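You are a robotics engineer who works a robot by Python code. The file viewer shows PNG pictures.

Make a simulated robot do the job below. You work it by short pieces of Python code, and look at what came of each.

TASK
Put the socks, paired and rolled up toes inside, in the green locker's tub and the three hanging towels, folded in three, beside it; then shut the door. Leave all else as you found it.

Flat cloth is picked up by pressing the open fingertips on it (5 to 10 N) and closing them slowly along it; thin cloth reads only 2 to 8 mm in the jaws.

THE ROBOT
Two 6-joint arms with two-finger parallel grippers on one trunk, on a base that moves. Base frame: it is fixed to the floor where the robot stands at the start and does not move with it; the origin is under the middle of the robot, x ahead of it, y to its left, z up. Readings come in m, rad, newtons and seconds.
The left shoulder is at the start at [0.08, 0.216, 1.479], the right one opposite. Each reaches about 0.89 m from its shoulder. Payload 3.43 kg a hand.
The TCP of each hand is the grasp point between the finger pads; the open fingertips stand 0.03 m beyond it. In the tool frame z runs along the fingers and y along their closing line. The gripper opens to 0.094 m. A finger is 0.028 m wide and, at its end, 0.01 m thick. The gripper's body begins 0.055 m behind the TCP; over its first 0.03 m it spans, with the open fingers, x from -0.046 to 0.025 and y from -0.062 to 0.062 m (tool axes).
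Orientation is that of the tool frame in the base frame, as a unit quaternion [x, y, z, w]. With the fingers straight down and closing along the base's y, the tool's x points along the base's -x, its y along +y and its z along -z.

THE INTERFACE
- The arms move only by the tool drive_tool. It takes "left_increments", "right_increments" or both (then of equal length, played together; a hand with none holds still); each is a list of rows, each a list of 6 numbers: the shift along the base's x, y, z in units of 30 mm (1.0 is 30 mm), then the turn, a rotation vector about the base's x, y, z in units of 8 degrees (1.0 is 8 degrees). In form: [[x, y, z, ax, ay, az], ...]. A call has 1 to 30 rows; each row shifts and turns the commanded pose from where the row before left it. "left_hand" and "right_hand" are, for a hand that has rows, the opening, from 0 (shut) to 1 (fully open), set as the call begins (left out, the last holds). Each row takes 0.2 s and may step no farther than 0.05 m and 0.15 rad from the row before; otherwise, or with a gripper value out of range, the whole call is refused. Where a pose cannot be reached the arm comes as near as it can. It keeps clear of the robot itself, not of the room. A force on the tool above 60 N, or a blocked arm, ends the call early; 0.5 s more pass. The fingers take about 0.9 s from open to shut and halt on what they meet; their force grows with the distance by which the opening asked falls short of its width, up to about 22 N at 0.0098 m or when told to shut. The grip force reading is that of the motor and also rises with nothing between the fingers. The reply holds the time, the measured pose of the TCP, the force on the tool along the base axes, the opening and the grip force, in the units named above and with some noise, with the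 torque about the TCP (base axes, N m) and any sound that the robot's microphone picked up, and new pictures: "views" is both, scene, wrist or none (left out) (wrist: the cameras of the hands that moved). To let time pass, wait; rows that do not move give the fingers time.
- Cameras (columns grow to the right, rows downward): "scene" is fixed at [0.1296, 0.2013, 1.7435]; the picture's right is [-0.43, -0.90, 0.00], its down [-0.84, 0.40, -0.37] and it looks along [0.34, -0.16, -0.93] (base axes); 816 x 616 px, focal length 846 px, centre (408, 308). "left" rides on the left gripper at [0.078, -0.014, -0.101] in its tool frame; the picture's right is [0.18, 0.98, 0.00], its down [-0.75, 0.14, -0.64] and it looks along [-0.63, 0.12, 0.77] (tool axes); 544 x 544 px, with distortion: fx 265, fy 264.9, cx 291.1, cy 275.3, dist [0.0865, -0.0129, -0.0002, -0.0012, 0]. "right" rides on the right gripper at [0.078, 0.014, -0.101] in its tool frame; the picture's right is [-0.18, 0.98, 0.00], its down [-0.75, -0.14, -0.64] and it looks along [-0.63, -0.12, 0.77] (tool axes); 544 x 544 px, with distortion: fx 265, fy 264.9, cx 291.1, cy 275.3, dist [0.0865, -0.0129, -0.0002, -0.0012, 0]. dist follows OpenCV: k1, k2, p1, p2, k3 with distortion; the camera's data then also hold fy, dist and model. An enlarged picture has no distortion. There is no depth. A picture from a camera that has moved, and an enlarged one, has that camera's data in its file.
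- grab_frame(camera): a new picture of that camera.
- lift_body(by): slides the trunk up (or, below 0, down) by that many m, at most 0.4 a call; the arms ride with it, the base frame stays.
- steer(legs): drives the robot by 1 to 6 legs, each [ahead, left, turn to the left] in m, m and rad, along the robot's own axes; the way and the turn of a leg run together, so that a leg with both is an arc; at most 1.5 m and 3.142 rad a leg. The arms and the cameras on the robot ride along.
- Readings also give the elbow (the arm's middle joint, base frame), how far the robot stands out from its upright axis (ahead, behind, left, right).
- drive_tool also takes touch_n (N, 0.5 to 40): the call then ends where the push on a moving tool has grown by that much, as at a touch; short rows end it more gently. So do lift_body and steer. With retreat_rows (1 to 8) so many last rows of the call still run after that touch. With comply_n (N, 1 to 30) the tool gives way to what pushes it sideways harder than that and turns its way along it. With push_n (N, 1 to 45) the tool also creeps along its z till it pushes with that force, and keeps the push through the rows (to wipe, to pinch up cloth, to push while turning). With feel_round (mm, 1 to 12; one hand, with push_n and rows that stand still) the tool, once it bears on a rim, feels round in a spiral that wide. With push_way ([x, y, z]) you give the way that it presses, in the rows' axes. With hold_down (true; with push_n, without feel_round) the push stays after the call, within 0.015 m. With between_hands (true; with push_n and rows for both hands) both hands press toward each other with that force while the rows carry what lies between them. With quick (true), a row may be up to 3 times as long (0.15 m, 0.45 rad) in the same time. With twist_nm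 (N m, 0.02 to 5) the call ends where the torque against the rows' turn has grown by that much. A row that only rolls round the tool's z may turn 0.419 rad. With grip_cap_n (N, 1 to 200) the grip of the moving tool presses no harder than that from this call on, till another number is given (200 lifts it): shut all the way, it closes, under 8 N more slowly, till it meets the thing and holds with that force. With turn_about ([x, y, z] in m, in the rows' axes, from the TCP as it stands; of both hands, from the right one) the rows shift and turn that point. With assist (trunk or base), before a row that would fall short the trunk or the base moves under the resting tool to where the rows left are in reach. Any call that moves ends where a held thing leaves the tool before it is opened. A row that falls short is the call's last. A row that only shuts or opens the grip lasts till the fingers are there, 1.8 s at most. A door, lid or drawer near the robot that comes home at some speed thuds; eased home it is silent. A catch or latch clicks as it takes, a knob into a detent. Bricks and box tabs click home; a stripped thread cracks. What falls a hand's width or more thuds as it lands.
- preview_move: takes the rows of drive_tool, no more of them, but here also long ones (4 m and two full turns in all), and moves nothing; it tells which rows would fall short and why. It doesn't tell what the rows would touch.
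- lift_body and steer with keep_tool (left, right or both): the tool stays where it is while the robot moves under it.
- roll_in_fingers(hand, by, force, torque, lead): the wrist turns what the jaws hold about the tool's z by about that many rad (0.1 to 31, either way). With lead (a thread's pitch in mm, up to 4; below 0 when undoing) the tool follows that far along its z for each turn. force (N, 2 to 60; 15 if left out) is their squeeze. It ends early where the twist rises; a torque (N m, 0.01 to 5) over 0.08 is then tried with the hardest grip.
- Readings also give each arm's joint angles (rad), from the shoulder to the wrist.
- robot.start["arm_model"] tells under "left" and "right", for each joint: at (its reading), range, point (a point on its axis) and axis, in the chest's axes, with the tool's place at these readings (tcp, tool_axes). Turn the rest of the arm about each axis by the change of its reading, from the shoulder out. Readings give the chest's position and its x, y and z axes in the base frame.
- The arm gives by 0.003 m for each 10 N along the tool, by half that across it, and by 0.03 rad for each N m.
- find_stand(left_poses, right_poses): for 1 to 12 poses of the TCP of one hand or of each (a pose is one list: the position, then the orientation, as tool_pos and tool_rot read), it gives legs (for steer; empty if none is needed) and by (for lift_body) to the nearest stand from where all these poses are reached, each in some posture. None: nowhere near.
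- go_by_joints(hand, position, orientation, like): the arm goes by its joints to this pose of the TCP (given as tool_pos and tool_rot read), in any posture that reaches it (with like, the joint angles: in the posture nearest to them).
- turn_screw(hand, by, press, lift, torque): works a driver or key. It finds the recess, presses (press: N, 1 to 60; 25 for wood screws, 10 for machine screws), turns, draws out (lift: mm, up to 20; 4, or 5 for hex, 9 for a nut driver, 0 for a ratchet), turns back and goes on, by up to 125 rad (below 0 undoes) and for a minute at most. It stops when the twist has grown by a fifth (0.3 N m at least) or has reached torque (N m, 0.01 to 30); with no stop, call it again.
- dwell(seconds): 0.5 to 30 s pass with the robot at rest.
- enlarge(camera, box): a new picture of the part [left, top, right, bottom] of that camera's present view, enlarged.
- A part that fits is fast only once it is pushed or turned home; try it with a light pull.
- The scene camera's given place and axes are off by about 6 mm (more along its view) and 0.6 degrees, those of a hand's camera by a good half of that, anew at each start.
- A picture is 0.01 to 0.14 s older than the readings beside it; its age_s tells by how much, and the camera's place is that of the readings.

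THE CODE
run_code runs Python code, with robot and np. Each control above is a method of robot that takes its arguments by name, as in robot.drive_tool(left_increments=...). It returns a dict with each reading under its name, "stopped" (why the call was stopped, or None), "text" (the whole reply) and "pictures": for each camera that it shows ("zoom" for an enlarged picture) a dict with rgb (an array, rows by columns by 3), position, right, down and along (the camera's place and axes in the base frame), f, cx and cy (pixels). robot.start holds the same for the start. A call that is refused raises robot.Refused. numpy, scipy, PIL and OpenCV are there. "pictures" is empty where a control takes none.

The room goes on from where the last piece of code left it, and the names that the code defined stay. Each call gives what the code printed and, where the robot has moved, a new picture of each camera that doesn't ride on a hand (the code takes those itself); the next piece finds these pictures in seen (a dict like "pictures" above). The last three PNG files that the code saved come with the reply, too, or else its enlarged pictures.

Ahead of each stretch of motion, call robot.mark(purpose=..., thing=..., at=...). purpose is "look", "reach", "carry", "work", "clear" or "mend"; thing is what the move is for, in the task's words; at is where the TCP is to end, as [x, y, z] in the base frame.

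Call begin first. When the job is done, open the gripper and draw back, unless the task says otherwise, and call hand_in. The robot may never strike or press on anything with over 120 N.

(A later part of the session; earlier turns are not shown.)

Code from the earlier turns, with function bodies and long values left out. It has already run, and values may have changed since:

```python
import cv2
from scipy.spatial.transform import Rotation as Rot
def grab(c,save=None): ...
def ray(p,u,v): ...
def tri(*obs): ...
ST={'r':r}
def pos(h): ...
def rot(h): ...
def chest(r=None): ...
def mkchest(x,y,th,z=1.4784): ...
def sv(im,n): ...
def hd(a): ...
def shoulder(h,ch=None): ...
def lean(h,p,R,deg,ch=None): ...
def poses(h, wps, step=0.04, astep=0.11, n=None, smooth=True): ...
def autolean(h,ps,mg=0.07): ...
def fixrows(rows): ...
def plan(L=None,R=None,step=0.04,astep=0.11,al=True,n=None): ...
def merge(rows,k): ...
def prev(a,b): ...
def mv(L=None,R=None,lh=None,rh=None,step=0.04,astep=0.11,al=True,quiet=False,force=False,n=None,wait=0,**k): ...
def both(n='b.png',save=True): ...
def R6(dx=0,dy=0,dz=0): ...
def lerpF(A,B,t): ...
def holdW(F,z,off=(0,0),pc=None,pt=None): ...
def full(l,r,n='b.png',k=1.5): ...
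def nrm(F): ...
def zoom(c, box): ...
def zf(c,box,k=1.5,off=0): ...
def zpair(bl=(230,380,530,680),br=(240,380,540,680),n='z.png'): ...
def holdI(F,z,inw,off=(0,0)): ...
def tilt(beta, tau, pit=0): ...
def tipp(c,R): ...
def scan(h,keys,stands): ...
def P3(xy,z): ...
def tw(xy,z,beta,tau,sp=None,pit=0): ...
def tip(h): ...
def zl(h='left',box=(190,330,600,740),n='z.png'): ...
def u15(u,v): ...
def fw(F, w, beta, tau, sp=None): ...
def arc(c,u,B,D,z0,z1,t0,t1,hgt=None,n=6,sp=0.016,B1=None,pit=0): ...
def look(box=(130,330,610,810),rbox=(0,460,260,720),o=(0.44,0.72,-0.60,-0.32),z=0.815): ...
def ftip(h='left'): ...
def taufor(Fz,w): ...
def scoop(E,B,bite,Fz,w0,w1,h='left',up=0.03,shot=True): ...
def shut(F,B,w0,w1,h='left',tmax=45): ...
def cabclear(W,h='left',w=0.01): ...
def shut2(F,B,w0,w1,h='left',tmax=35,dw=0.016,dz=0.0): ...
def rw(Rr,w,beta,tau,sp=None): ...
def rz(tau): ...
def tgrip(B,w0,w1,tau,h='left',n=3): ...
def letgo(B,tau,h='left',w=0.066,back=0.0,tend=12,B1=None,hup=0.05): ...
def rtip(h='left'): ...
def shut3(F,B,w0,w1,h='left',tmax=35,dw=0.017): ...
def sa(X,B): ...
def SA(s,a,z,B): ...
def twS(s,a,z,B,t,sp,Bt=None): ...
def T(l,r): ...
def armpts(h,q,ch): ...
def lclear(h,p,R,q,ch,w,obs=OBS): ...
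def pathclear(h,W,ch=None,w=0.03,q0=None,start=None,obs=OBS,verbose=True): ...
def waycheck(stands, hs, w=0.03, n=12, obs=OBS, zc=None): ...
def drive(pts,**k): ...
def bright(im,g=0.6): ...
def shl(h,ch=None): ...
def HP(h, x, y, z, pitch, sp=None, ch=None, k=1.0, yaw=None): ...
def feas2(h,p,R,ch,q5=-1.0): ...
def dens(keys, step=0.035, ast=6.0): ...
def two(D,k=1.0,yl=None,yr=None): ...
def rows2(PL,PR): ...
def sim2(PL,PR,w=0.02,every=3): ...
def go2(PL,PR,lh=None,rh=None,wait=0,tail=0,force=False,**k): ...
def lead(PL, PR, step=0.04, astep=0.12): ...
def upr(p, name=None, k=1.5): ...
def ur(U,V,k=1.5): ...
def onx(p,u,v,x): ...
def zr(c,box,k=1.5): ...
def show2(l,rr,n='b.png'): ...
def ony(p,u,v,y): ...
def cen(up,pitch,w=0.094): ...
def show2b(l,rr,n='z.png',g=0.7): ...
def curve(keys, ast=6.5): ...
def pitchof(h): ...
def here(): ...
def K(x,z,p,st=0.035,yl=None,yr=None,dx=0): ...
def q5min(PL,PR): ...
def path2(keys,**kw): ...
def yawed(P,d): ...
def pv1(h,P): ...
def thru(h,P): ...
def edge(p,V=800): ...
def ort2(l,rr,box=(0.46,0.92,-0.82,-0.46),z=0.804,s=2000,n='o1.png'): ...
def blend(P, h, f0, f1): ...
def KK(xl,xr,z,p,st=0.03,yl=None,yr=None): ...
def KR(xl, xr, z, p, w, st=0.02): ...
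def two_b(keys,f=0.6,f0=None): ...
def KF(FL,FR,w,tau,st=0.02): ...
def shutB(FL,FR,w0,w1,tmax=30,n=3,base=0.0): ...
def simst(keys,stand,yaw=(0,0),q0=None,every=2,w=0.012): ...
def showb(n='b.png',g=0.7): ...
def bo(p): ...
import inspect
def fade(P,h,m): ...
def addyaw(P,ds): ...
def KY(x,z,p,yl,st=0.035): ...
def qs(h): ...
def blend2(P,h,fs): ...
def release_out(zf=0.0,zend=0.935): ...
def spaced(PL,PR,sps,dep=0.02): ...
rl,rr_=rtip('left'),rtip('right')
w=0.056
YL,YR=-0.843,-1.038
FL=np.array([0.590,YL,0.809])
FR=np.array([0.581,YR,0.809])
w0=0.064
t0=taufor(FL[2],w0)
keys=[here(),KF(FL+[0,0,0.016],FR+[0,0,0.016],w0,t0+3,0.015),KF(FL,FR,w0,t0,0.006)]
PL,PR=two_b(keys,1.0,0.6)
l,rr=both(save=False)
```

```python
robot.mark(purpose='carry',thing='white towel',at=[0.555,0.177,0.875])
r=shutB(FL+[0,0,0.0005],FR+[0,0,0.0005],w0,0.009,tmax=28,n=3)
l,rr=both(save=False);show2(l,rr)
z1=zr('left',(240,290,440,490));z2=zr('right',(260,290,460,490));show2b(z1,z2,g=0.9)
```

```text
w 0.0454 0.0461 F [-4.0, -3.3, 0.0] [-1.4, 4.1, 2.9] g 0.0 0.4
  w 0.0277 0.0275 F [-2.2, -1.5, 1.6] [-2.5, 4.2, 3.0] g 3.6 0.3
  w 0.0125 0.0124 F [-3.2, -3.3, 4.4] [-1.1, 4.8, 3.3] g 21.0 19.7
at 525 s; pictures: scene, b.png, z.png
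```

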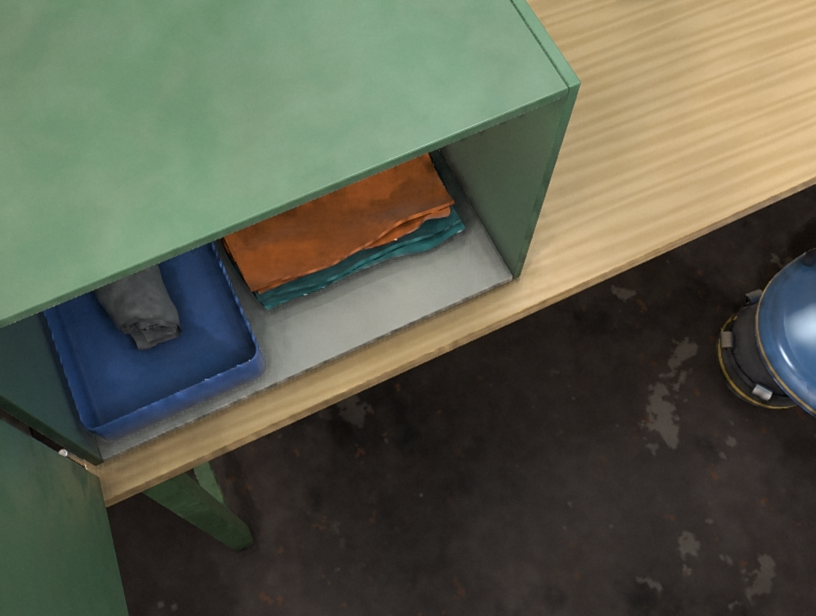

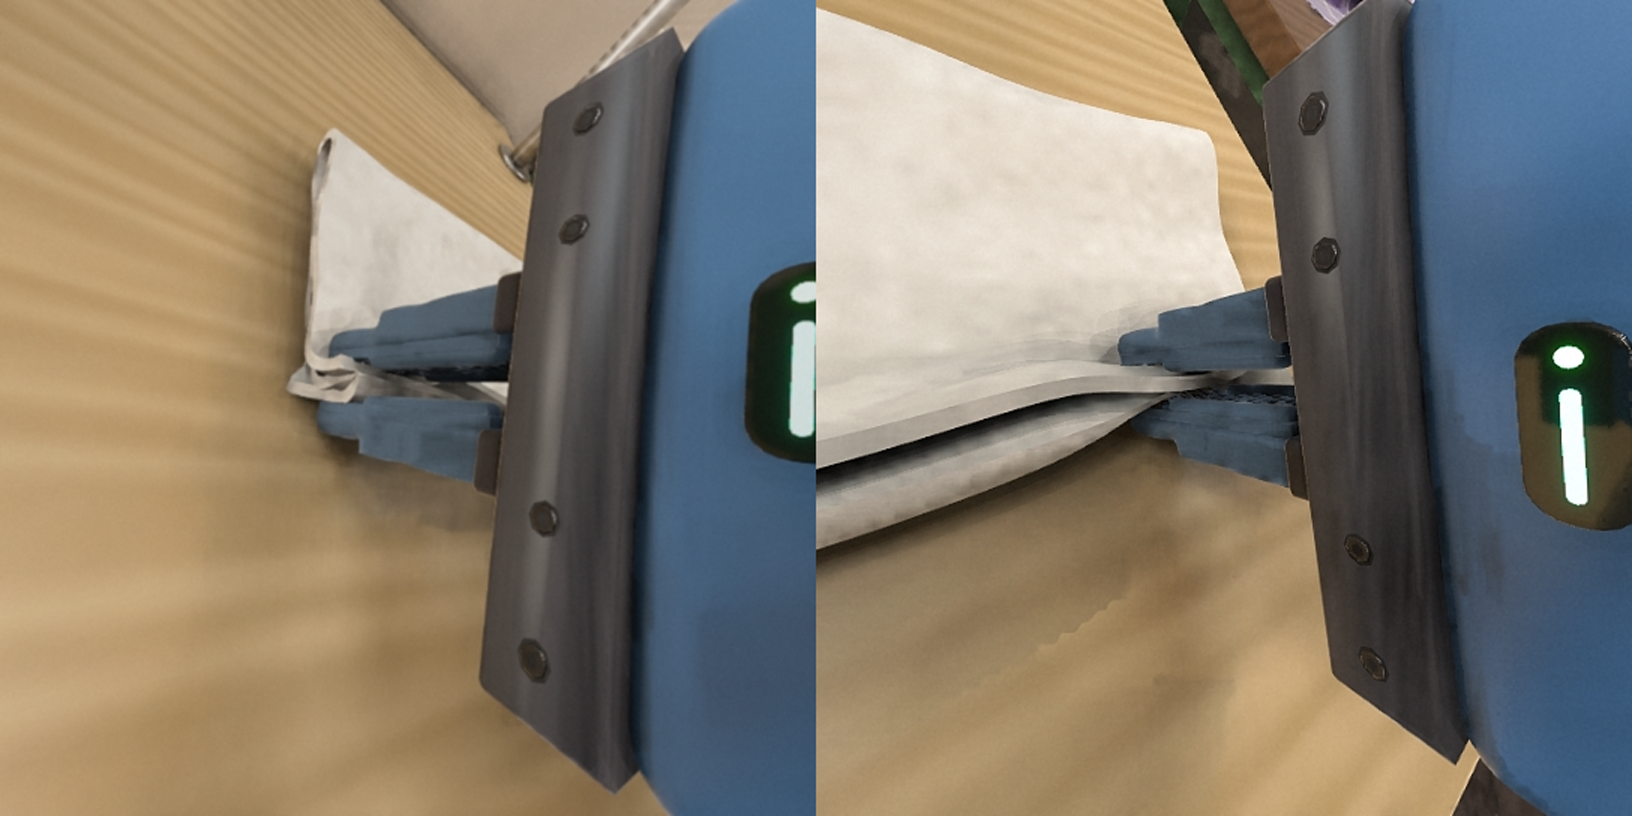

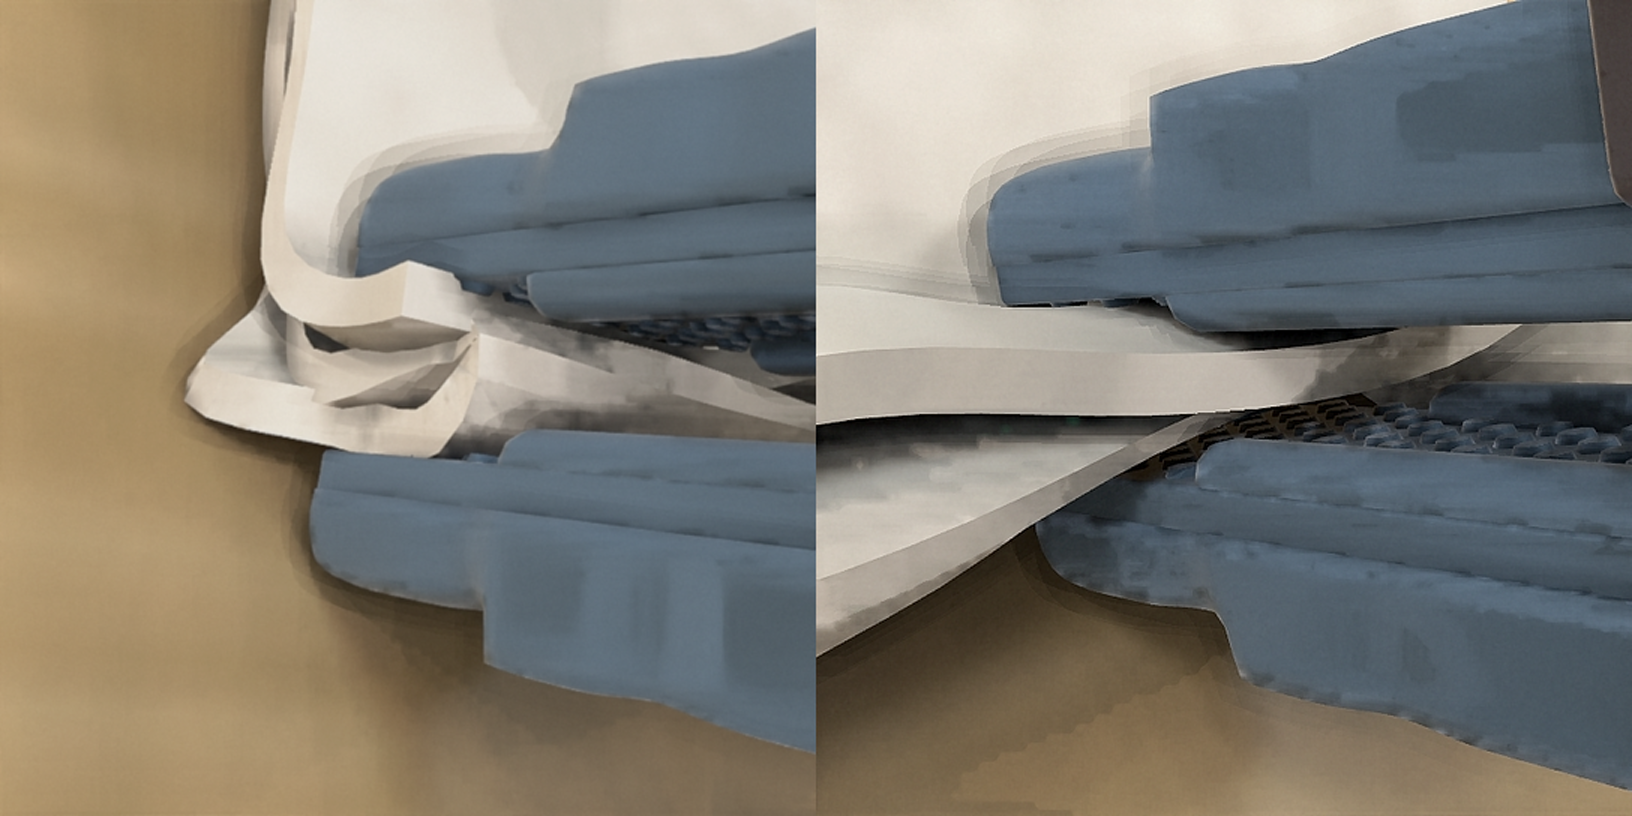

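```python
bx,by,bth=ST['r']['robot x, y, heading']
cl,cr=by+0.070,by-0.125
keysC=[here(),KK(0.600,0.592,0.83,32,0.015,-0.844,-1.039),KK(0.660,0.654,0.90,45,0.028,-0.845,-1.040),KK(0.685,0.682,0.965,60,0.025,cl,cr),KK(0.684,0.682,1.02,74,0.022,cl,cr)]
PL,PR=two(curve(keysC),k=0);sim2(PL,PR,every=2)
print(prev(*rows2(PL,PR)))
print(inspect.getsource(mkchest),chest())
```

```text
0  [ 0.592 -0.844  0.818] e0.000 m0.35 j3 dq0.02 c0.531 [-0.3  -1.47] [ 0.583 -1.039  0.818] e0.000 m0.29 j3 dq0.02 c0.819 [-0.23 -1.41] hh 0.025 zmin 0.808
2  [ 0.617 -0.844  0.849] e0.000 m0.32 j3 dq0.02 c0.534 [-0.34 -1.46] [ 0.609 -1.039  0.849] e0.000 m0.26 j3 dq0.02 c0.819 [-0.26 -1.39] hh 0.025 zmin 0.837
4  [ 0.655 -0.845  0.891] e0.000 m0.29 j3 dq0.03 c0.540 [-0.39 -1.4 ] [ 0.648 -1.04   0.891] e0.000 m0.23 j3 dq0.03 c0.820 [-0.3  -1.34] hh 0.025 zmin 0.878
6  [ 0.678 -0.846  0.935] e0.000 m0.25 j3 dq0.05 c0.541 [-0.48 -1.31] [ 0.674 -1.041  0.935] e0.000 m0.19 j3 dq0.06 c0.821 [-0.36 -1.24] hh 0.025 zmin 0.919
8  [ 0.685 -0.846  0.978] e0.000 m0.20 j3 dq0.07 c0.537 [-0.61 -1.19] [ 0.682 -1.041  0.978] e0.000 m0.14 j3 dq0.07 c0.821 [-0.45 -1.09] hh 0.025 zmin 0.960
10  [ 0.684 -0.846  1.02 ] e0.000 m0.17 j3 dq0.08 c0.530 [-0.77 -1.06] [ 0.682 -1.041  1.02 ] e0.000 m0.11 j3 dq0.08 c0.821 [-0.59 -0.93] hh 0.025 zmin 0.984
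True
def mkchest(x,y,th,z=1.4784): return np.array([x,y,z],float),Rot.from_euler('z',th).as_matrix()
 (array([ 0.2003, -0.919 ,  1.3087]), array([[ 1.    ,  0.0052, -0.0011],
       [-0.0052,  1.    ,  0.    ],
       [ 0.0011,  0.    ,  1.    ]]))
at 525 s; pictures: scene
```

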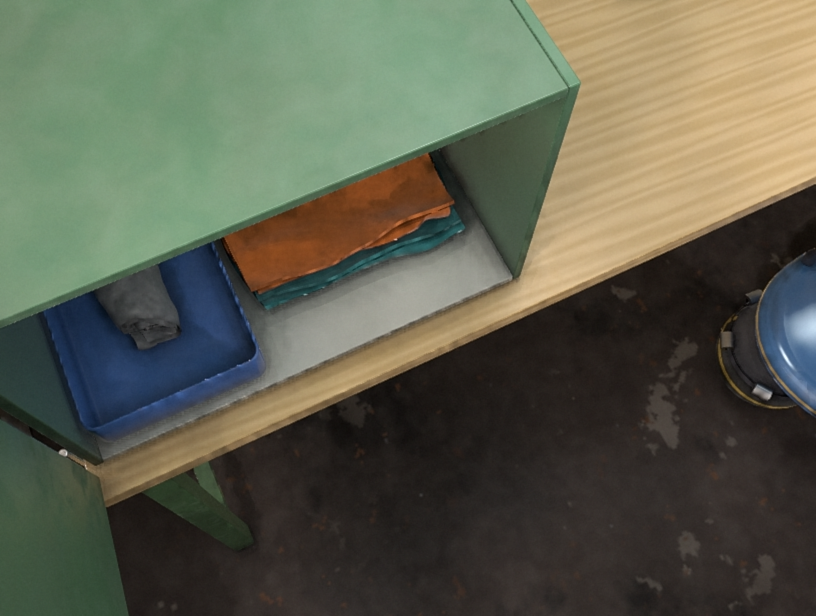

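```python
r=go2(PL,PR)
l,rr=both(save=False);show2(l,rr)
waycheck([(-0.095,-0.33,0),(-0.068,0.105,0)],{h:(pos(h),rot(h),qs(h)) for h in('left','right')},n=25)
```

```text
t 528.0 stopped: None base [0.2028, -0.9163, -0.011] trunk [-0.64, 0.2]
  left [0.6558, -0.8461, 1.0257] [0.568, 0.567, 0.424, 0.42] F [0.9, -2.3, -4.3] w 0.0087 g 13.5 q [-0.675, -0.274, 0.0, 2.396, -0.763, -1.068, -0.915] elb [0.234, -0.665, 0.95]
  right [0.6535, -1.0415, 1.0267] [0.565, 0.567, 0.423, 0.426] F [1.3, 4.3, -1.2] w 0.0108 g 16.4 q [-0.496, -0.36, 0.0, 2.459, -0.595, -0.941, 2.094] elb [0.198, -1.179, 0.957]
   ["left joints allow a turn about the tool's z of: [2.094, -3.84]", "right joints allow a turn about the tool's z of: [0.873, -5.061]"]
[-0.095 -0.33   0.   ] {'left': (np.float64(0.143), 'f-wallR'), 'right': (np.float64(0.291), 'h-wallR')} {'left': array([ 0.357, -0.255,  1.026]), 'right': array([ 0.357, -0.45 ,  1.027])}
[-0.068  0.105  0.   ] {'left': (np.float64(0.041), 'ua-door2'), 'right': (np.float64(0.04), 'f-wallR')} {'left': array([0.384, 0.18 , 1.026]), 'right': array([ 0.384, -0.015,  1.027])}
at 528 s; pictures: scene, b.png
```

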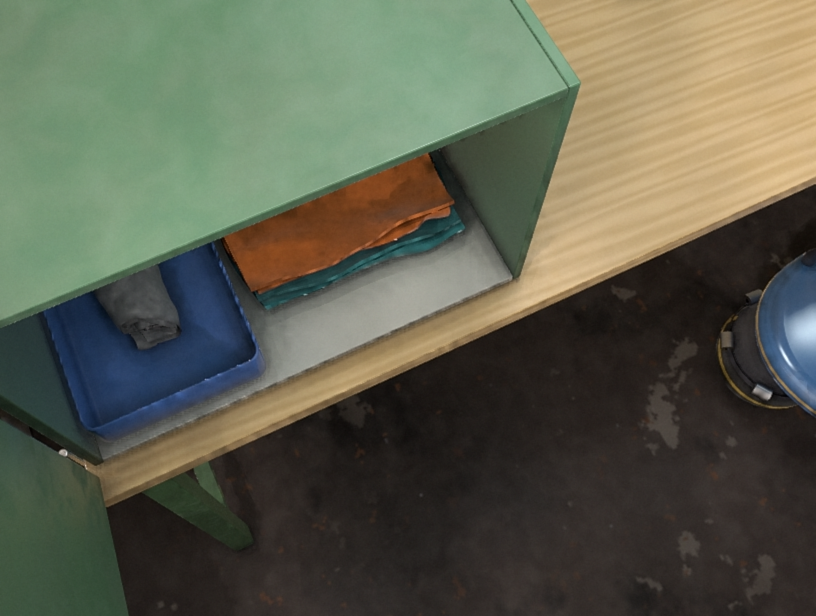

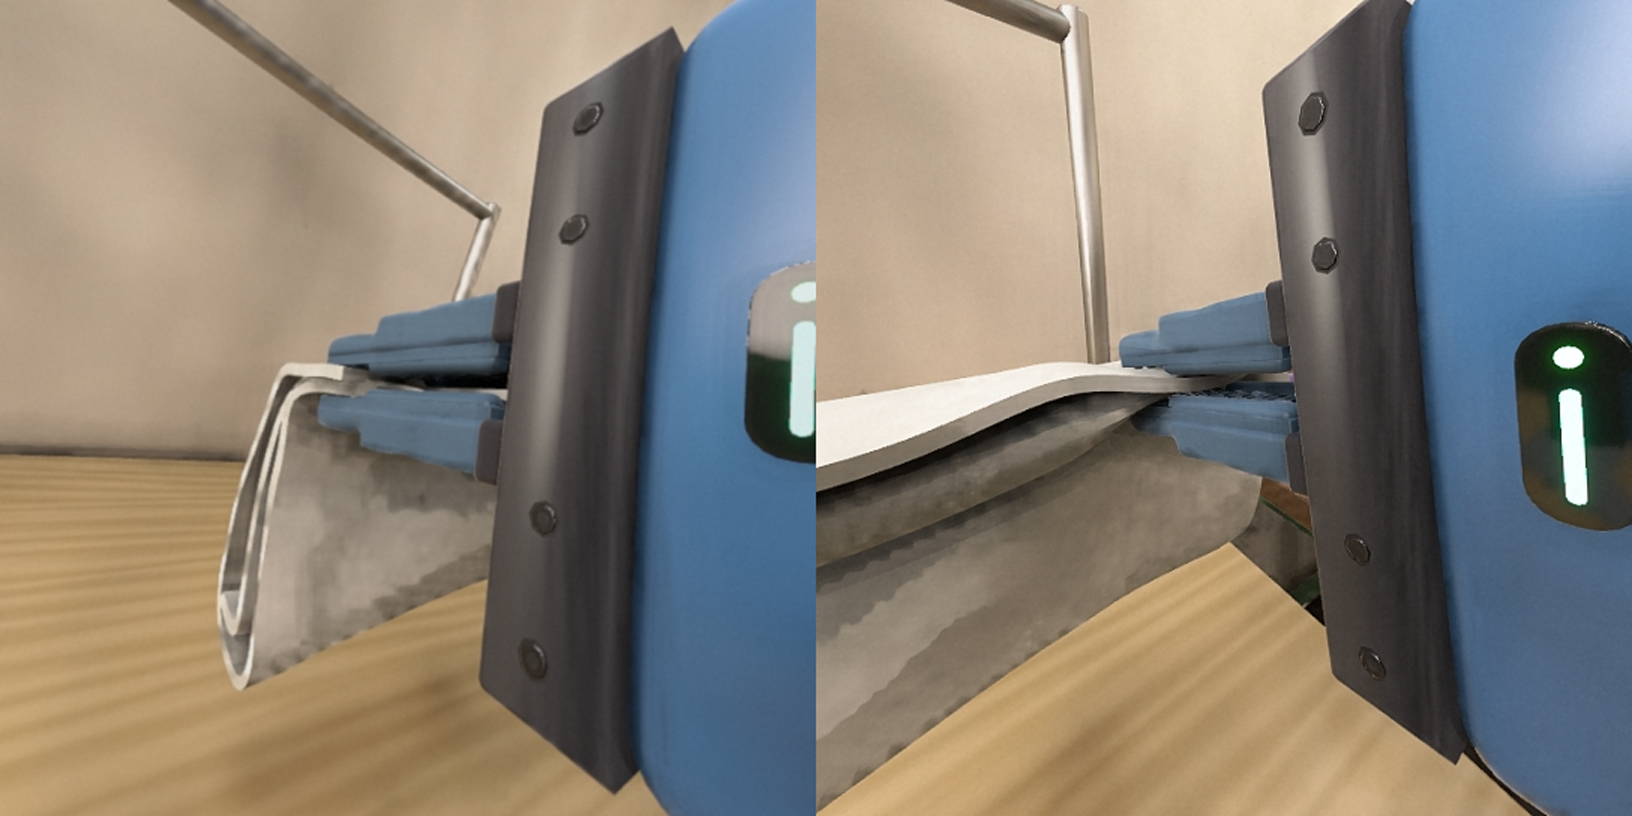

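```python
robot.mark(purpose='carry',thing='white towel',at=[0.555,0.177,0.875])
r=drive([(-0.095,-0.33),(-0.072,0.098,0.0)])
l,rr=showb(g=0.8)
print(tip('left'),tip('right'))
```

```text
t 535.6 stopped: None base [-0.081, 0.0987, 0.002] trunk [-0.64, 0.2]
  left [0.3699, 0.1768, 1.0252] [0.565, 0.567, 0.427, 0.421] F [1.6, -2.7, -3.5] w 0.0087 g 12.8 q [-0.677, -0.278, 0.0, 2.395, -0.77, -1.061, -0.908] elb [-0.053, 0.356, 0.95]
  right [0.3687, -0.0184, 1.0269] [0.564, 0.568, 0.423, 0.424] F [1.5, 3.3, 0.1] w 0.0108 g 15.8 q [-0.496, -0.36, 0.0, 2.459, -0.593, -0.944, 2.094] elb [-0.086, -0.159, 0.957]
[0.3987 0.1771 1.0168] [ 0.3975 -0.0183  1.0184]
at 536 s; pictures: scene, b.png
```

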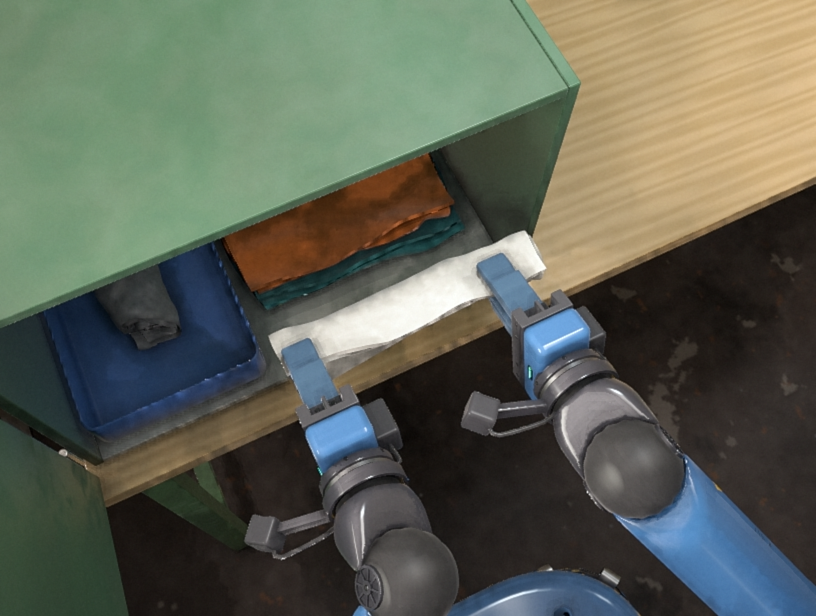

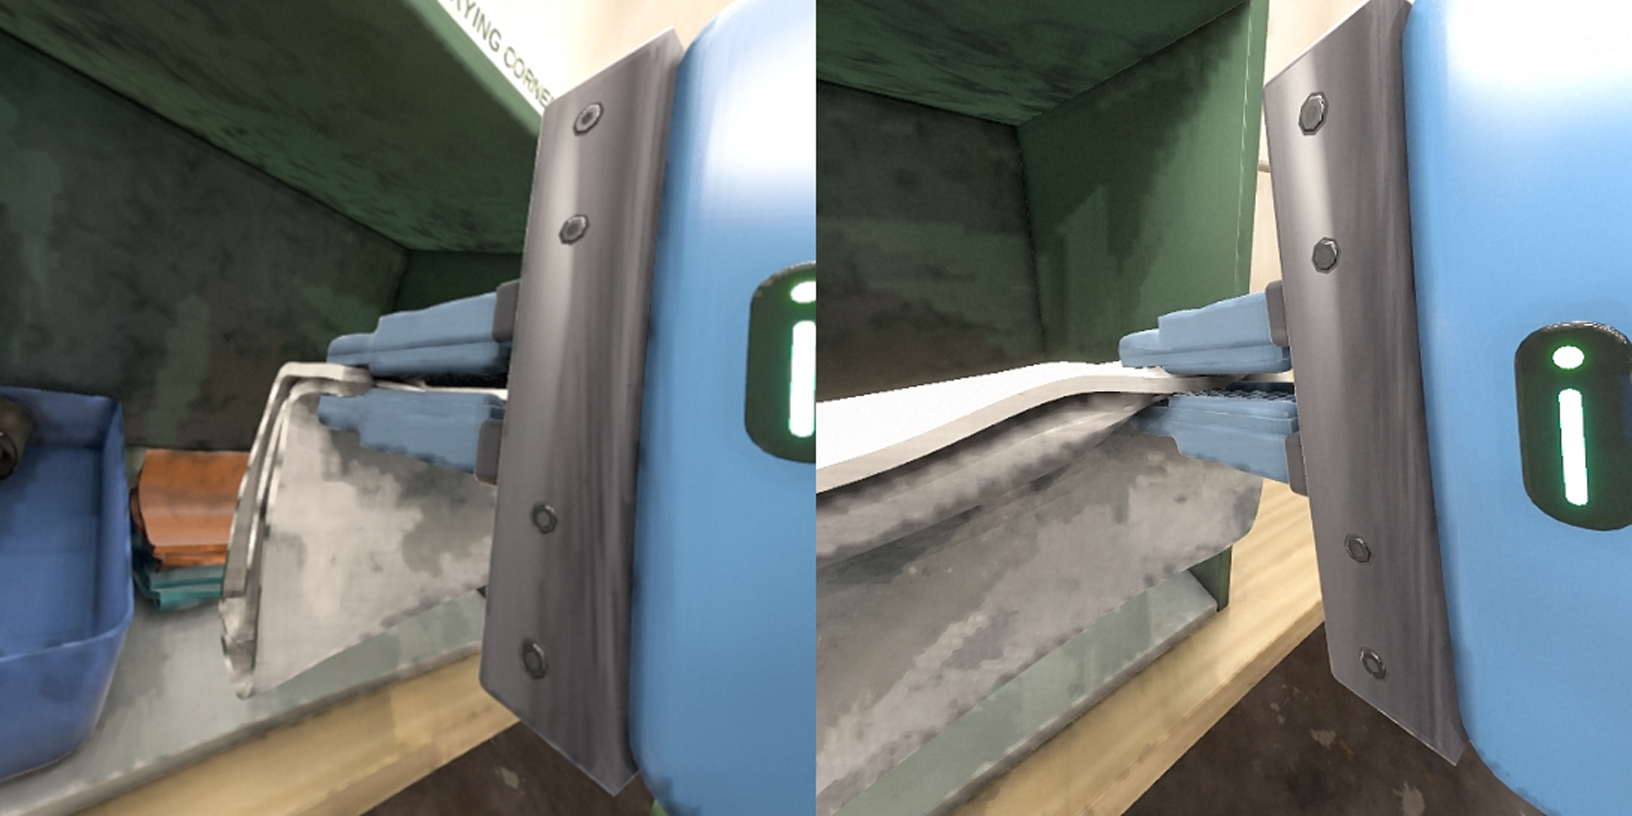

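```python
def campos(p,qq,s=-1): return np.array(p)+Rot.from_quat(qq).apply([0.078,s*0.014,-0.101])
o1=campos([0.3734,0.1765,0.9501],[0.619,0.62,0.343,0.34]);d1=np.array([0.663,0.192,0.868])-o1
o2=campos([0.5503,0.1773,0.8614],[0.674,0.674,0.212,0.216]);d2=np.array([0.682,0.19,0.863])-o2
o3,d3=ray(l,*ur(147,451))
def tri2(*rs):
    A=np.zeros((3,3));b=np.zeros(3);Ms=[]
    for o,d in rs:
        d=d/np.linalg.norm(d);M=np.eye(3)-np.outer(d,d);A+=M;b+=M@o;Ms.append((o,M))
    X=np.linalg.solve(A,b);return np.round(X,3),[round(float(np.linalg.norm(M@(X-o))),4) for o,M in Ms]
print(tri2((o1,d1),(o2,d2),(o3,d3)),tri2((o1,d1),(o3,d3)))
z1=zr('left',(90,400,330,720));sv(cv2.resize(bright(np.rot90(z1['rgb'],1).copy(),0.7),(840,1120),interpolation=cv2.INTER_CUBIC),'z.png')
s=grab('scene')
print('orange near L',tri((l,*ur(157,560)),(s,255,291)),'teal near L',tri((l,*ur(160,610)),(s,268,309)))
```

```text
(array([0.678, 0.19 , 0.863]), [0.0009, 0.0013, 0.0013]) (array([0.665, 0.192, 0.868]), [0.0005, 0.0005])
orange near L (array([0.55  , 0.1917, 0.8419]), [0.005, 0.005]) teal near L (array([0.5323, 0.1859, 0.8187]), [0.0055, 0.0055])
at 536 s; pictures: z.png
```

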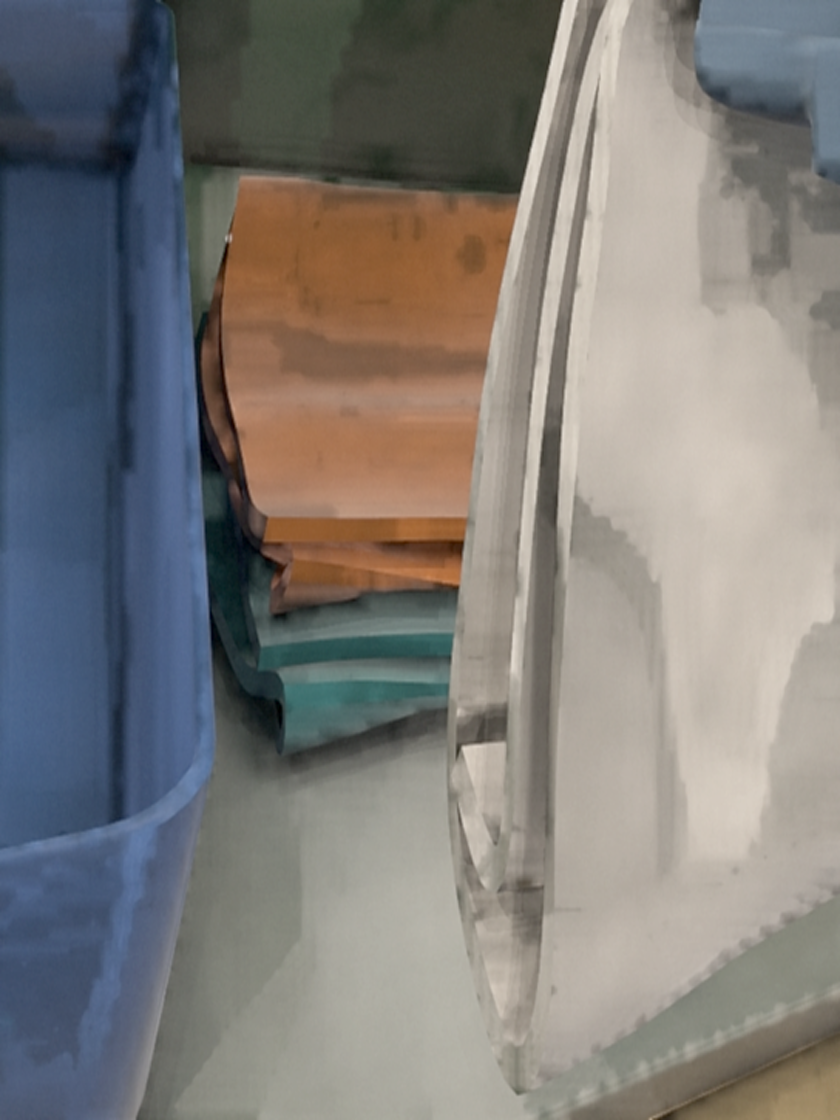

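```python
YL,YR=0.176,-0.019
keysL=[here(),KK(0.46,0.46,1.024,77,0.03),KK(0.56,0.56,1.028,80,0.035),KK(0.688,0.688,1.026,80,0.03),KK(0.703,0.703,1.002,74,0.015),KK(0.640,0.640,0.928,55,0.025),KK(0.585,0.585,0.871,40,0.02),KK(0.568,0.568,0.856,36,0.01)]
PL,PR=two(curve(keysL),k=0)
for h,P in(('left',PL),('right',PR)): print(pathclear(h,P,w=0.012,verbose=False)[0])
sim2(PL,PR,every=2)
print(prev(*rows2(PL,PR)))
```

```text
(np.float64(0.021), 'h-tubF')
(np.float64(0.014), 'h-wallR')
0  [0.426 0.176 1.021] e0.000 m0.23 j3 dq0.07 c0.055 [-0.72 -0.99] [ 0.425 -0.019  1.021] e0.000 m0.17 j3 dq0.07 c0.067 [-0.56 -0.9 ] hh 0.025 zmin 0.982
2  [0.487 0.176 1.026] e0.000 m0.37 j3 dq0.08 c0.066 [-0.65 -0.88] [ 0.487 -0.019  1.026] e0.000 m0.32 j3 dq0.08 c0.049 [-0.48 -0.81] hh 0.025 zmin 0.982
4  [0.556 0.176 1.028] e0.000 m0.56 j3 dq0.10 c0.049 [-0.59 -0.78] [ 0.556 -0.019  1.028] e0.000 m0.51 j3 dq0.10 c0.014 [-0.42 -0.73] hh 0.025 zmin 0.982
6  [0.624 0.176 1.028] e0.000 m0.77 j3 dq0.11 c0.042 [-0.54 -0.71] [ 0.624 -0.019  1.028] e0.000 m0.73 j3 dq0.11 c0.014 [-0.38 -0.67] hh 0.025 zmin 0.981
8  [0.68  0.176 1.027] e0.000 m0.98 j3 dq0.09 c0.036 [-0.52 -0.63] [ 0.68  -0.019  1.027] e0.000 m0.94 j3 dq0.09 c0.014 [-0.36 -0.6 ] hh 0.025 zmin 0.980
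10  [0.702 0.176 1.01 ] e0.000 m1.09 j3 dq0.05 c0.034 [-0.47 -0.65] [ 0.702 -0.019  1.01 ] e0.000 m1.04 j3 dq0.05 c0.014 [-0.33 -0.63] hh 0.025 zmin 0.970
12  [0.689 0.176 0.976] e0.000 m1.08 j3 dq0.08 c0.029 [-0.38 -0.79] [ 0.689 -0.019  0.976] e0.000 m1.03 j3 dq0.09 c0.014 [-0.26 -0.78] hh 0.025 zmin 0.952
14  [0.649 0.176 0.937] e0.000 m1.00 j3 dq0.09 c0.032 [-0.31 -0.98] [ 0.649 -0.019  0.937] e0.000 m0.95 j3 dq0.09 c0.014 [-0.21 -0.97] hh 0.025 zmin 0.920
16  [0.618 0.176 0.905] e0.000 m0.89 j5 dq0.07 c0.030 [-0.26 -1.12] [ 0.618 -0.019  0.905] e0.000 m0.89 j5 dq0.07 c0.014 [-0.18 -1.11] hh 0.025 zmin 0.890
18  [0.592 0.176 0.877] e0.000 m0.78 j5 dq0.05 c0.022 [-0.22 -1.23] [ 0.592 -0.019  0.877] e0.000 m0.78 j5 dq0.05 c0.014 [-0.15 -1.23] hh 0.025 zmin 0.864
20  [0.574 0.176 0.861] e0.000 m0.71 j5 dq0.03 c0.022 [-0.2  -1.29] [ 0.574 -0.019  0.861] e0.000 m0.71 j5 dq0.03 c0.014 [-0.13 -1.29] hh 0.025 zmin 0.849
21  [0.568 0.176 0.856] e0.000 m0.69 j5 dq0.02 c0.021 [-0.19 -1.31] [ 0.568 -0.019  0.856] e0.000 m0.70 j5 dq0.02 c0.014 [-0.13 -1.31] hh 0.025 zmin 0.844
True
at 536 s; pictures: scene
```

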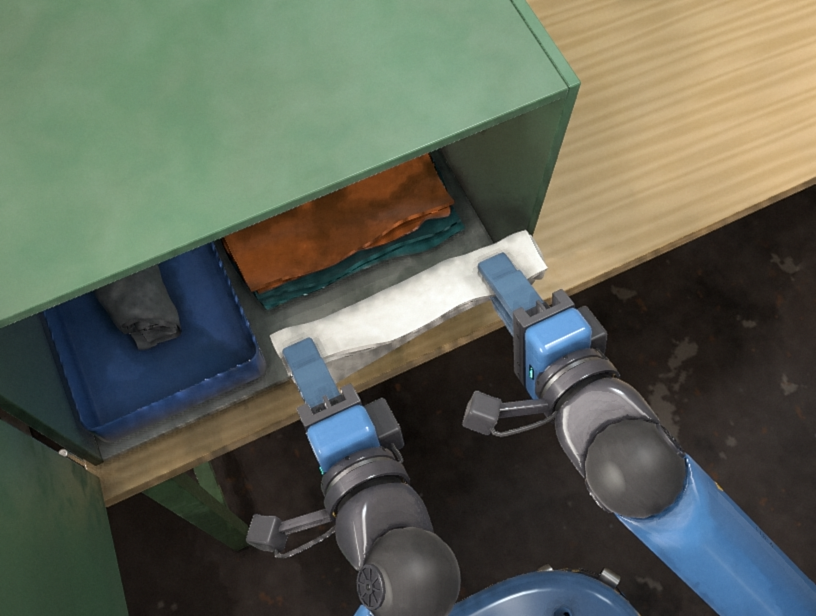

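```python
PL,PR=two(curve(keysL[:5]),k=0)
robot.mark(purpose='carry',thing='white towel',at=[0.55,0.176,0.88])
r=go2(PL,PR)
l,rr=showb(g=0.7)
```

```text
t 538.8 stopped: None base [-0.081, 0.0986, 0.002] trunk [-0.64, 0.2]
  left [0.6739, 0.1748, 1.0108] [0.566, 0.565, 0.425, 0.424] F [0.6, -2.2, -2.7] w 0.0087 g 12.4 q [-0.286, 0.445, 0.0, 1.464, -0.447, -0.681, -1.134] elb [0.178, 0.263, 0.998]
  right [0.6734, -0.02, 1.0099] [0.563, 0.563, 0.428, 0.428] F [1.8, 3.2, 0.6] w 0.0107 g 16.1 q [-0.195, 0.41, 0.0, 1.511, -0.312, -0.651, 1.874] elb [0.171, -0.08, 0.991]
   ["left joints allow a turn about the tool's z of: [1.745, -4.014]", "right joints allow a turn about the tool's z of: [1.047, -4.887]"]
at 539 s; pictures: scene, b.png
```

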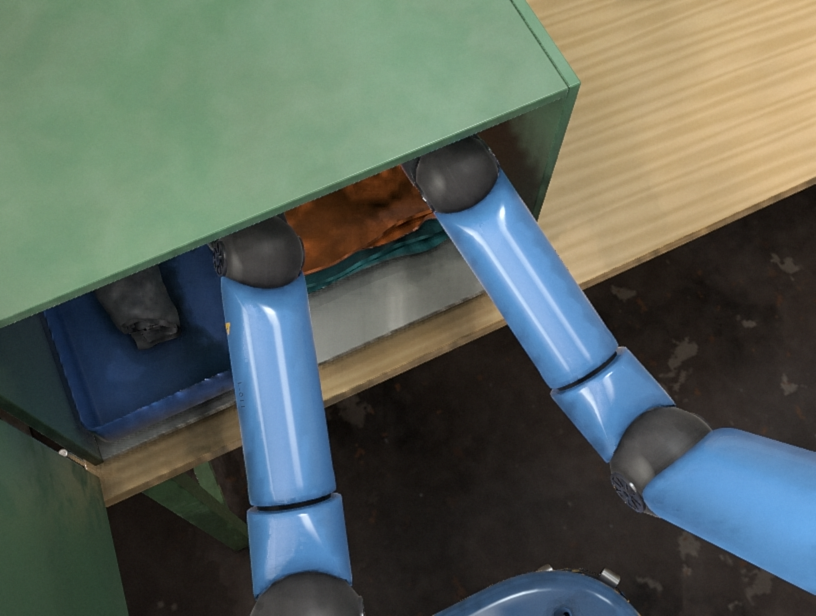

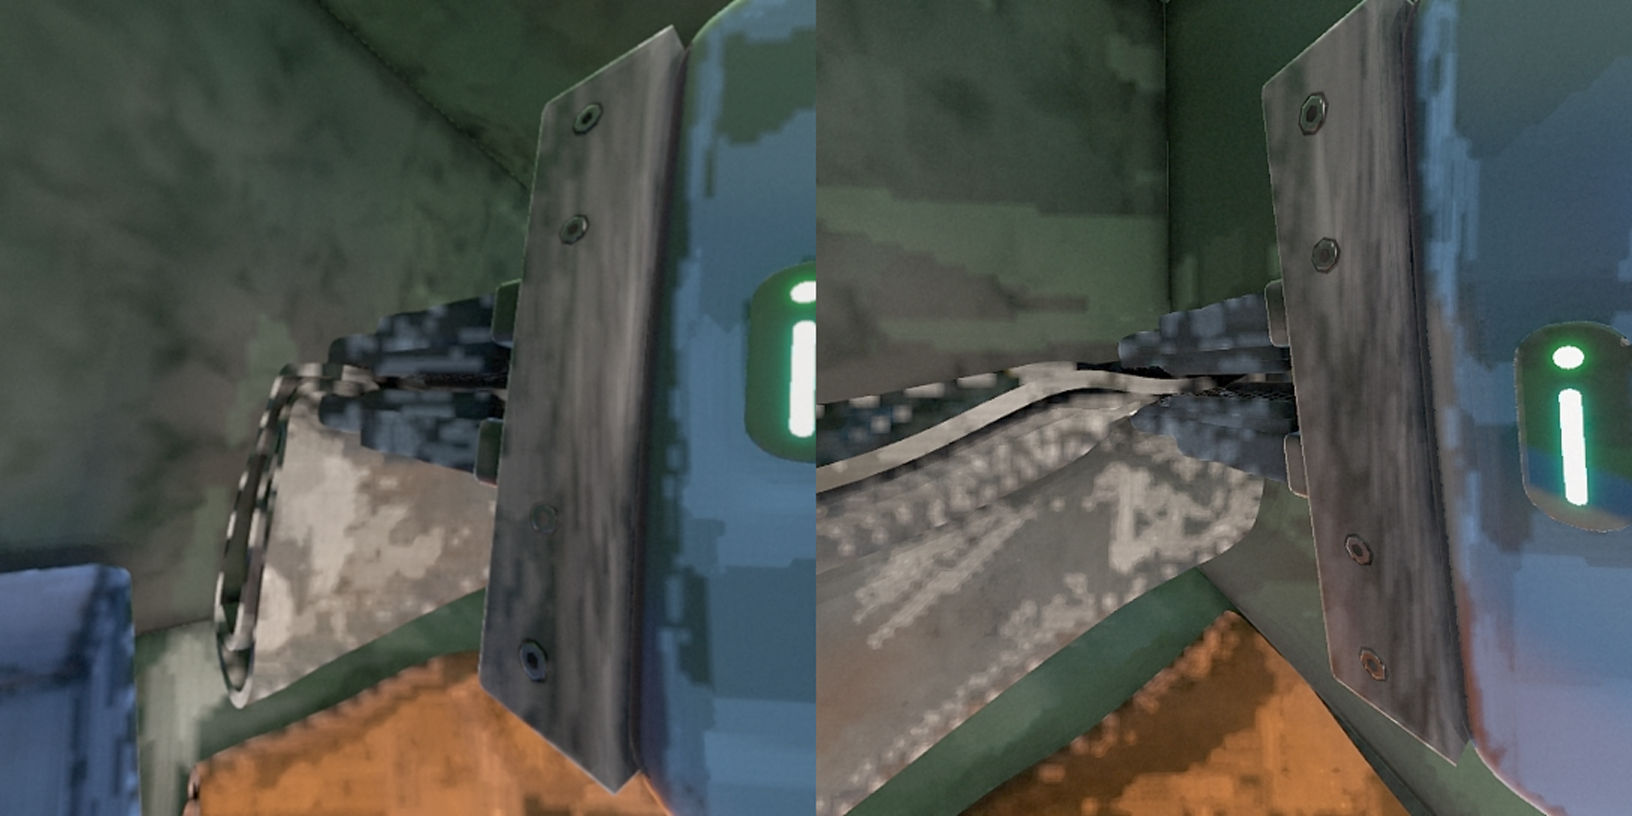

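```python
print(tri2((o1,d1),(o3,d3),ray(l,*ur(197,764))))
print(tri((l,*ur(478,652)),(rr,*ur(1230-816,612))))
print(np.round(onx(l,*ur(238,706),0.715),3),np.round(onx(l,*ur(238,706),0.70),3),np.round(ony(l,*ur(238,706),0.19),3),np.round(onx(rr,*ur(1250-816,538),0.715),3))
ort2(bo(l),bo(rr),box=(0.56,0.84,-0.12,0.24),z=0.85)
```

```text
(array([0.697, 0.188, 0.855]), [0.0019, 0.0016, 0.0008])
(array([ 0.7985, -0.1457,  0.7143]), [0.0016, 0.0016])
[0.715 0.17  0.852] [0.7   0.178 0.87 ] [0.679 0.19  0.895] [ 0.715 -0.082  0.885]
at 539 s; pictures: o1.png
```

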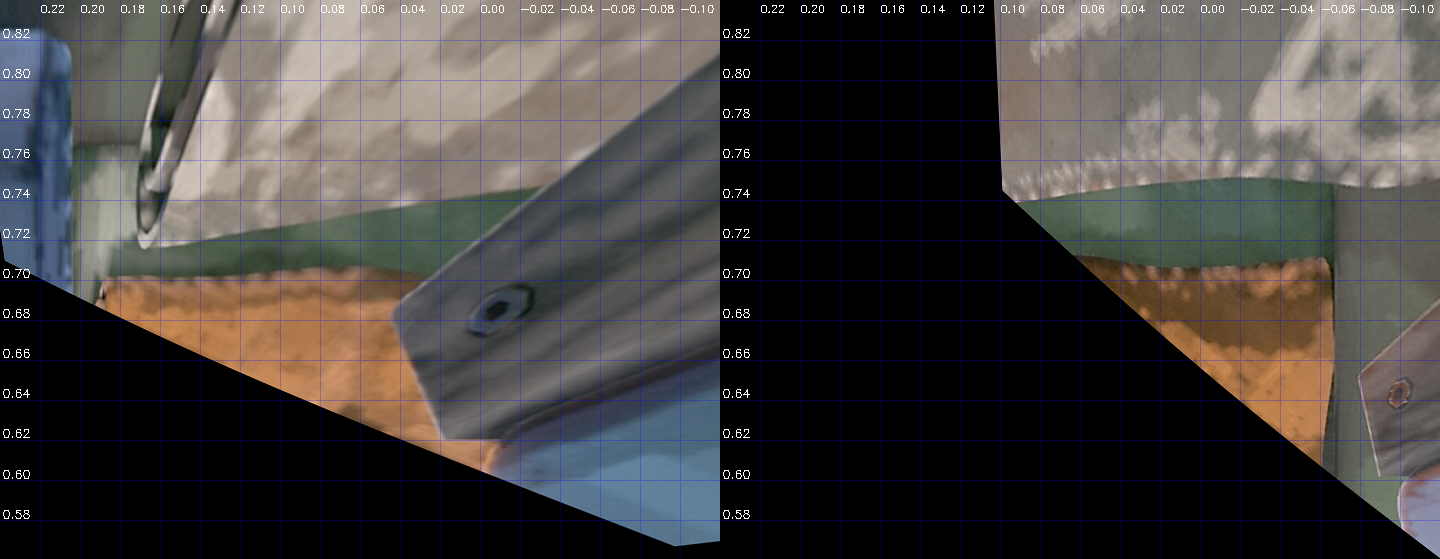

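```python
keys=[here(),KK(0.696,0.696,0.980,68,0.018),KK(0.640,0.640,0.924,55,0.025),KK(0.586,0.586,0.871,40,0.02),KK(0.569,0.569,0.856,36,0.01)]
PL,PR=two(curve(keys),k=0)
r=go2(PL,PR)
l,rr=showb(g=0.7)
print(rtip('left'),rtip('right'))
```

```text
t 543.3 stopped: None base [-0.081, 0.0986, 0.002] trunk [-0.64, 0.2]
  left [0.5513, 0.1764, 0.8801] [0.672, 0.672, 0.221, 0.22] F [-1.7, -3.6, -3.1] w 0.0088 g 13.4 q [-0.312, 0.304, 0.0, 1.607, -0.192, -1.306, -1.265] elb [0.133, 0.272, 0.974]
  right [0.5522, -0.0191, 0.8813] [0.673, 0.675, 0.214, 0.215] F [3.0, 2.2, 0.5] w 0.0106 g 15.8 q [-0.216, 0.286, 0.0, 1.644, -0.129, -1.326, 1.777] elb [0.13, -0.085, 0.972]
   ["left joints allow a turn about the tool's z of: [1.745, -4.189]", "right joints allow a turn about the tool's z of: [1.222, -4.712]"]
[0.5655 0.1764 0.8533] [ 0.5652 -0.0191  0.8538]
at 543 s; pictures: scene, b.png
```

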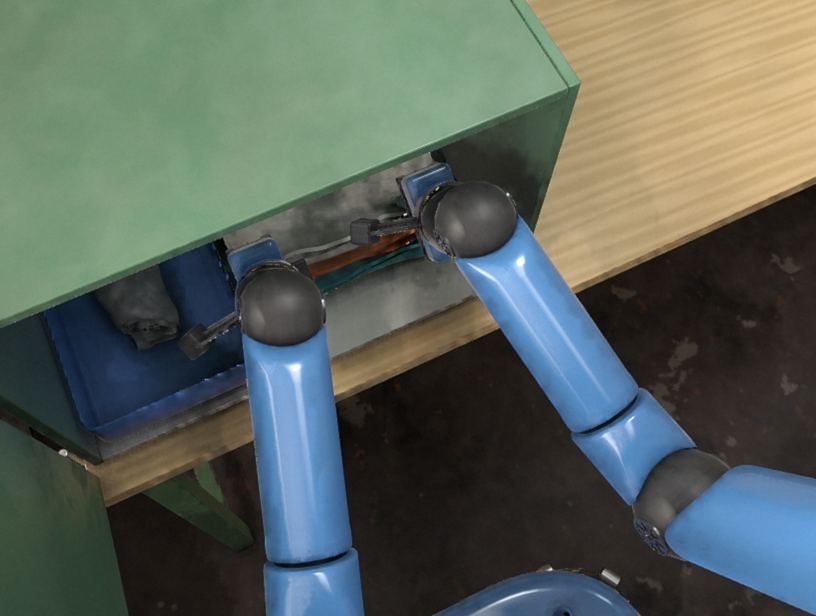

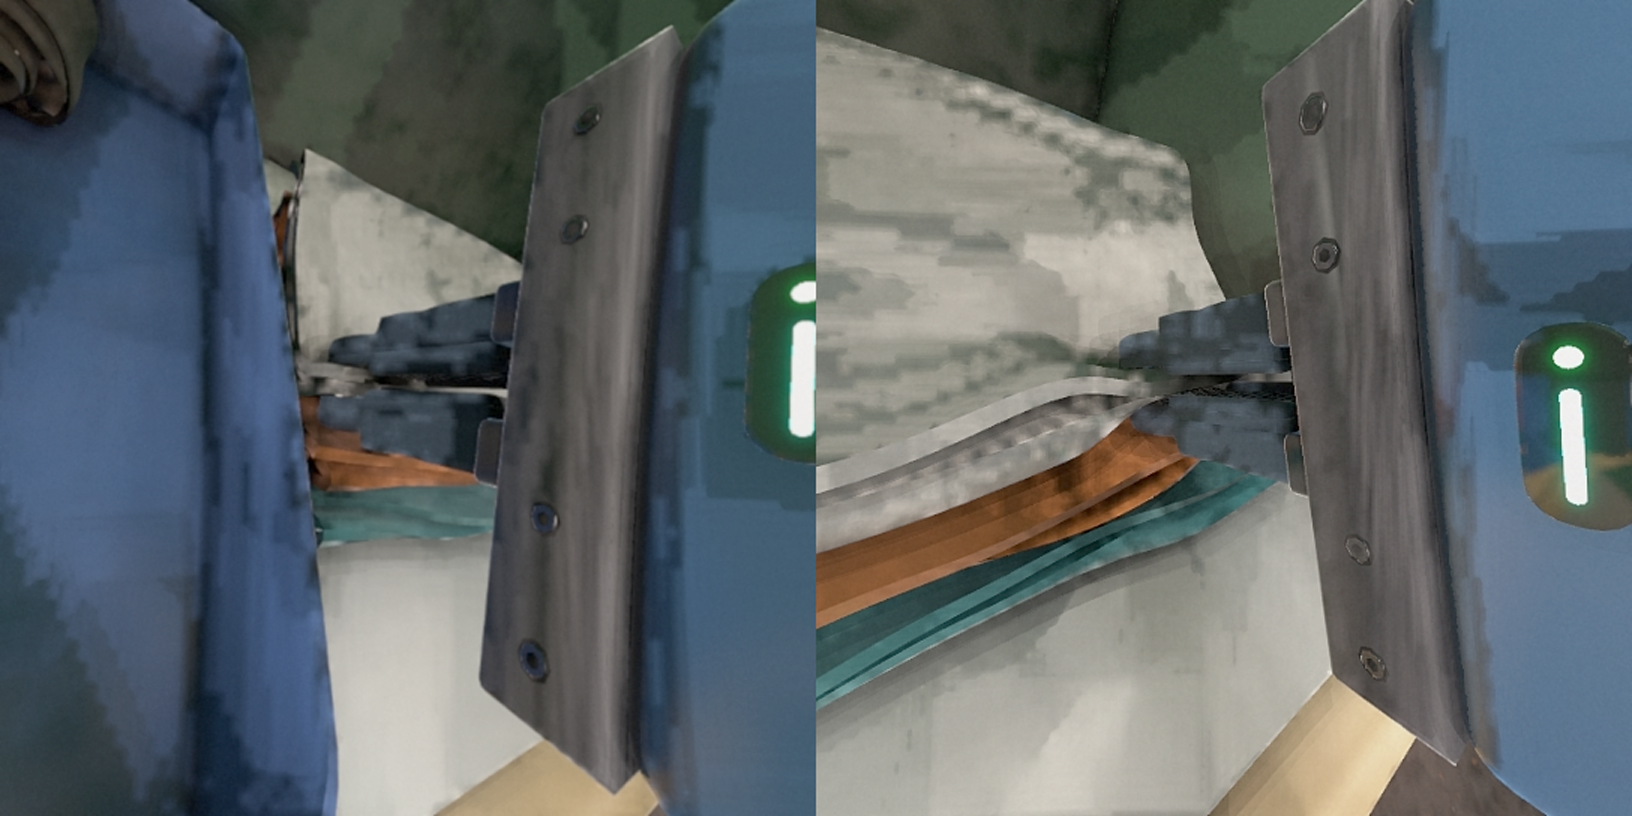

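```python
rl,rr_=rtip('left'),rtip('right');w=0.048;z=max(rl[2],rr_[2])
keys=[here(),KR(rl[0]-0.001,rr_[0]-0.001,z+0.003,36,w,0.008),KR(rl[0]-0.028,rr_[0]-0.028,z+0.007,36,w,0.014),KR(rl[0]-0.06,rr_[0]-0.06,z+0.012,38,w,0.018),KK(0.46,0.46,0.915,47,0.03),KK(0.39,0.39,0.965,55,0.035)]
PL,PR=two(curve(keys),k=0)
for h,P in(('left',PL),('right',PR)):
    c=pathclear(h,P,w=w,verbose=False)[0];print(c);assert c[0]>0.006
robot.mark(purpose='clear',thing='white towel',at=[0.365,0.176,0.98])
r=go2(PL,PR,lh=w/0.094,rh=w/0.094)
l,rr=showb()
gs=robot.enlarge(camera='scene',box=[40,110,540,490])['pictures']['zoom'];sv(bright(gs['rgb']),'s.png')
ort2(bo(l),bo(rr),box=(0.44,0.82,-0.12,0.24),z=0.86)
```

```text
(np.float64(0.022), 'f-tubF')
(np.float64(0.014), 'h-wallR')
t 546.2 stopped: None base [-0.081, 0.0986, 0.002] trunk [-0.64, 0.2]
  left [0.3657, 0.1762, 0.9825] [0.629, 0.627, 0.324, 0.326] F [-1.5, -2.5, -4.1] w 0.0479 g 0.1 q [-0.606, -0.195, 0.0, 2.389, -0.492, -1.361, -1.08] elb [-0.032, 0.336, 0.946]
  right [0.3657, -0.0189, 0.9823] [0.628, 0.627, 0.328, 0.325] F [1.6, 2.8, -0.3] w 0.0476 g 0.1 q [-0.443, -0.265, 0.0, 2.443, -0.374, -1.285, 1.948] elb [-0.058, -0.14, 0.949]
   ["left joints allow a turn about the tool's z of: [1.92, -4.014]", "right joints allow a turn about the tool's z of: [1.047, -4.887]"]
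at 546 s; pictures: scene, b.png, s.png, o1.png
```

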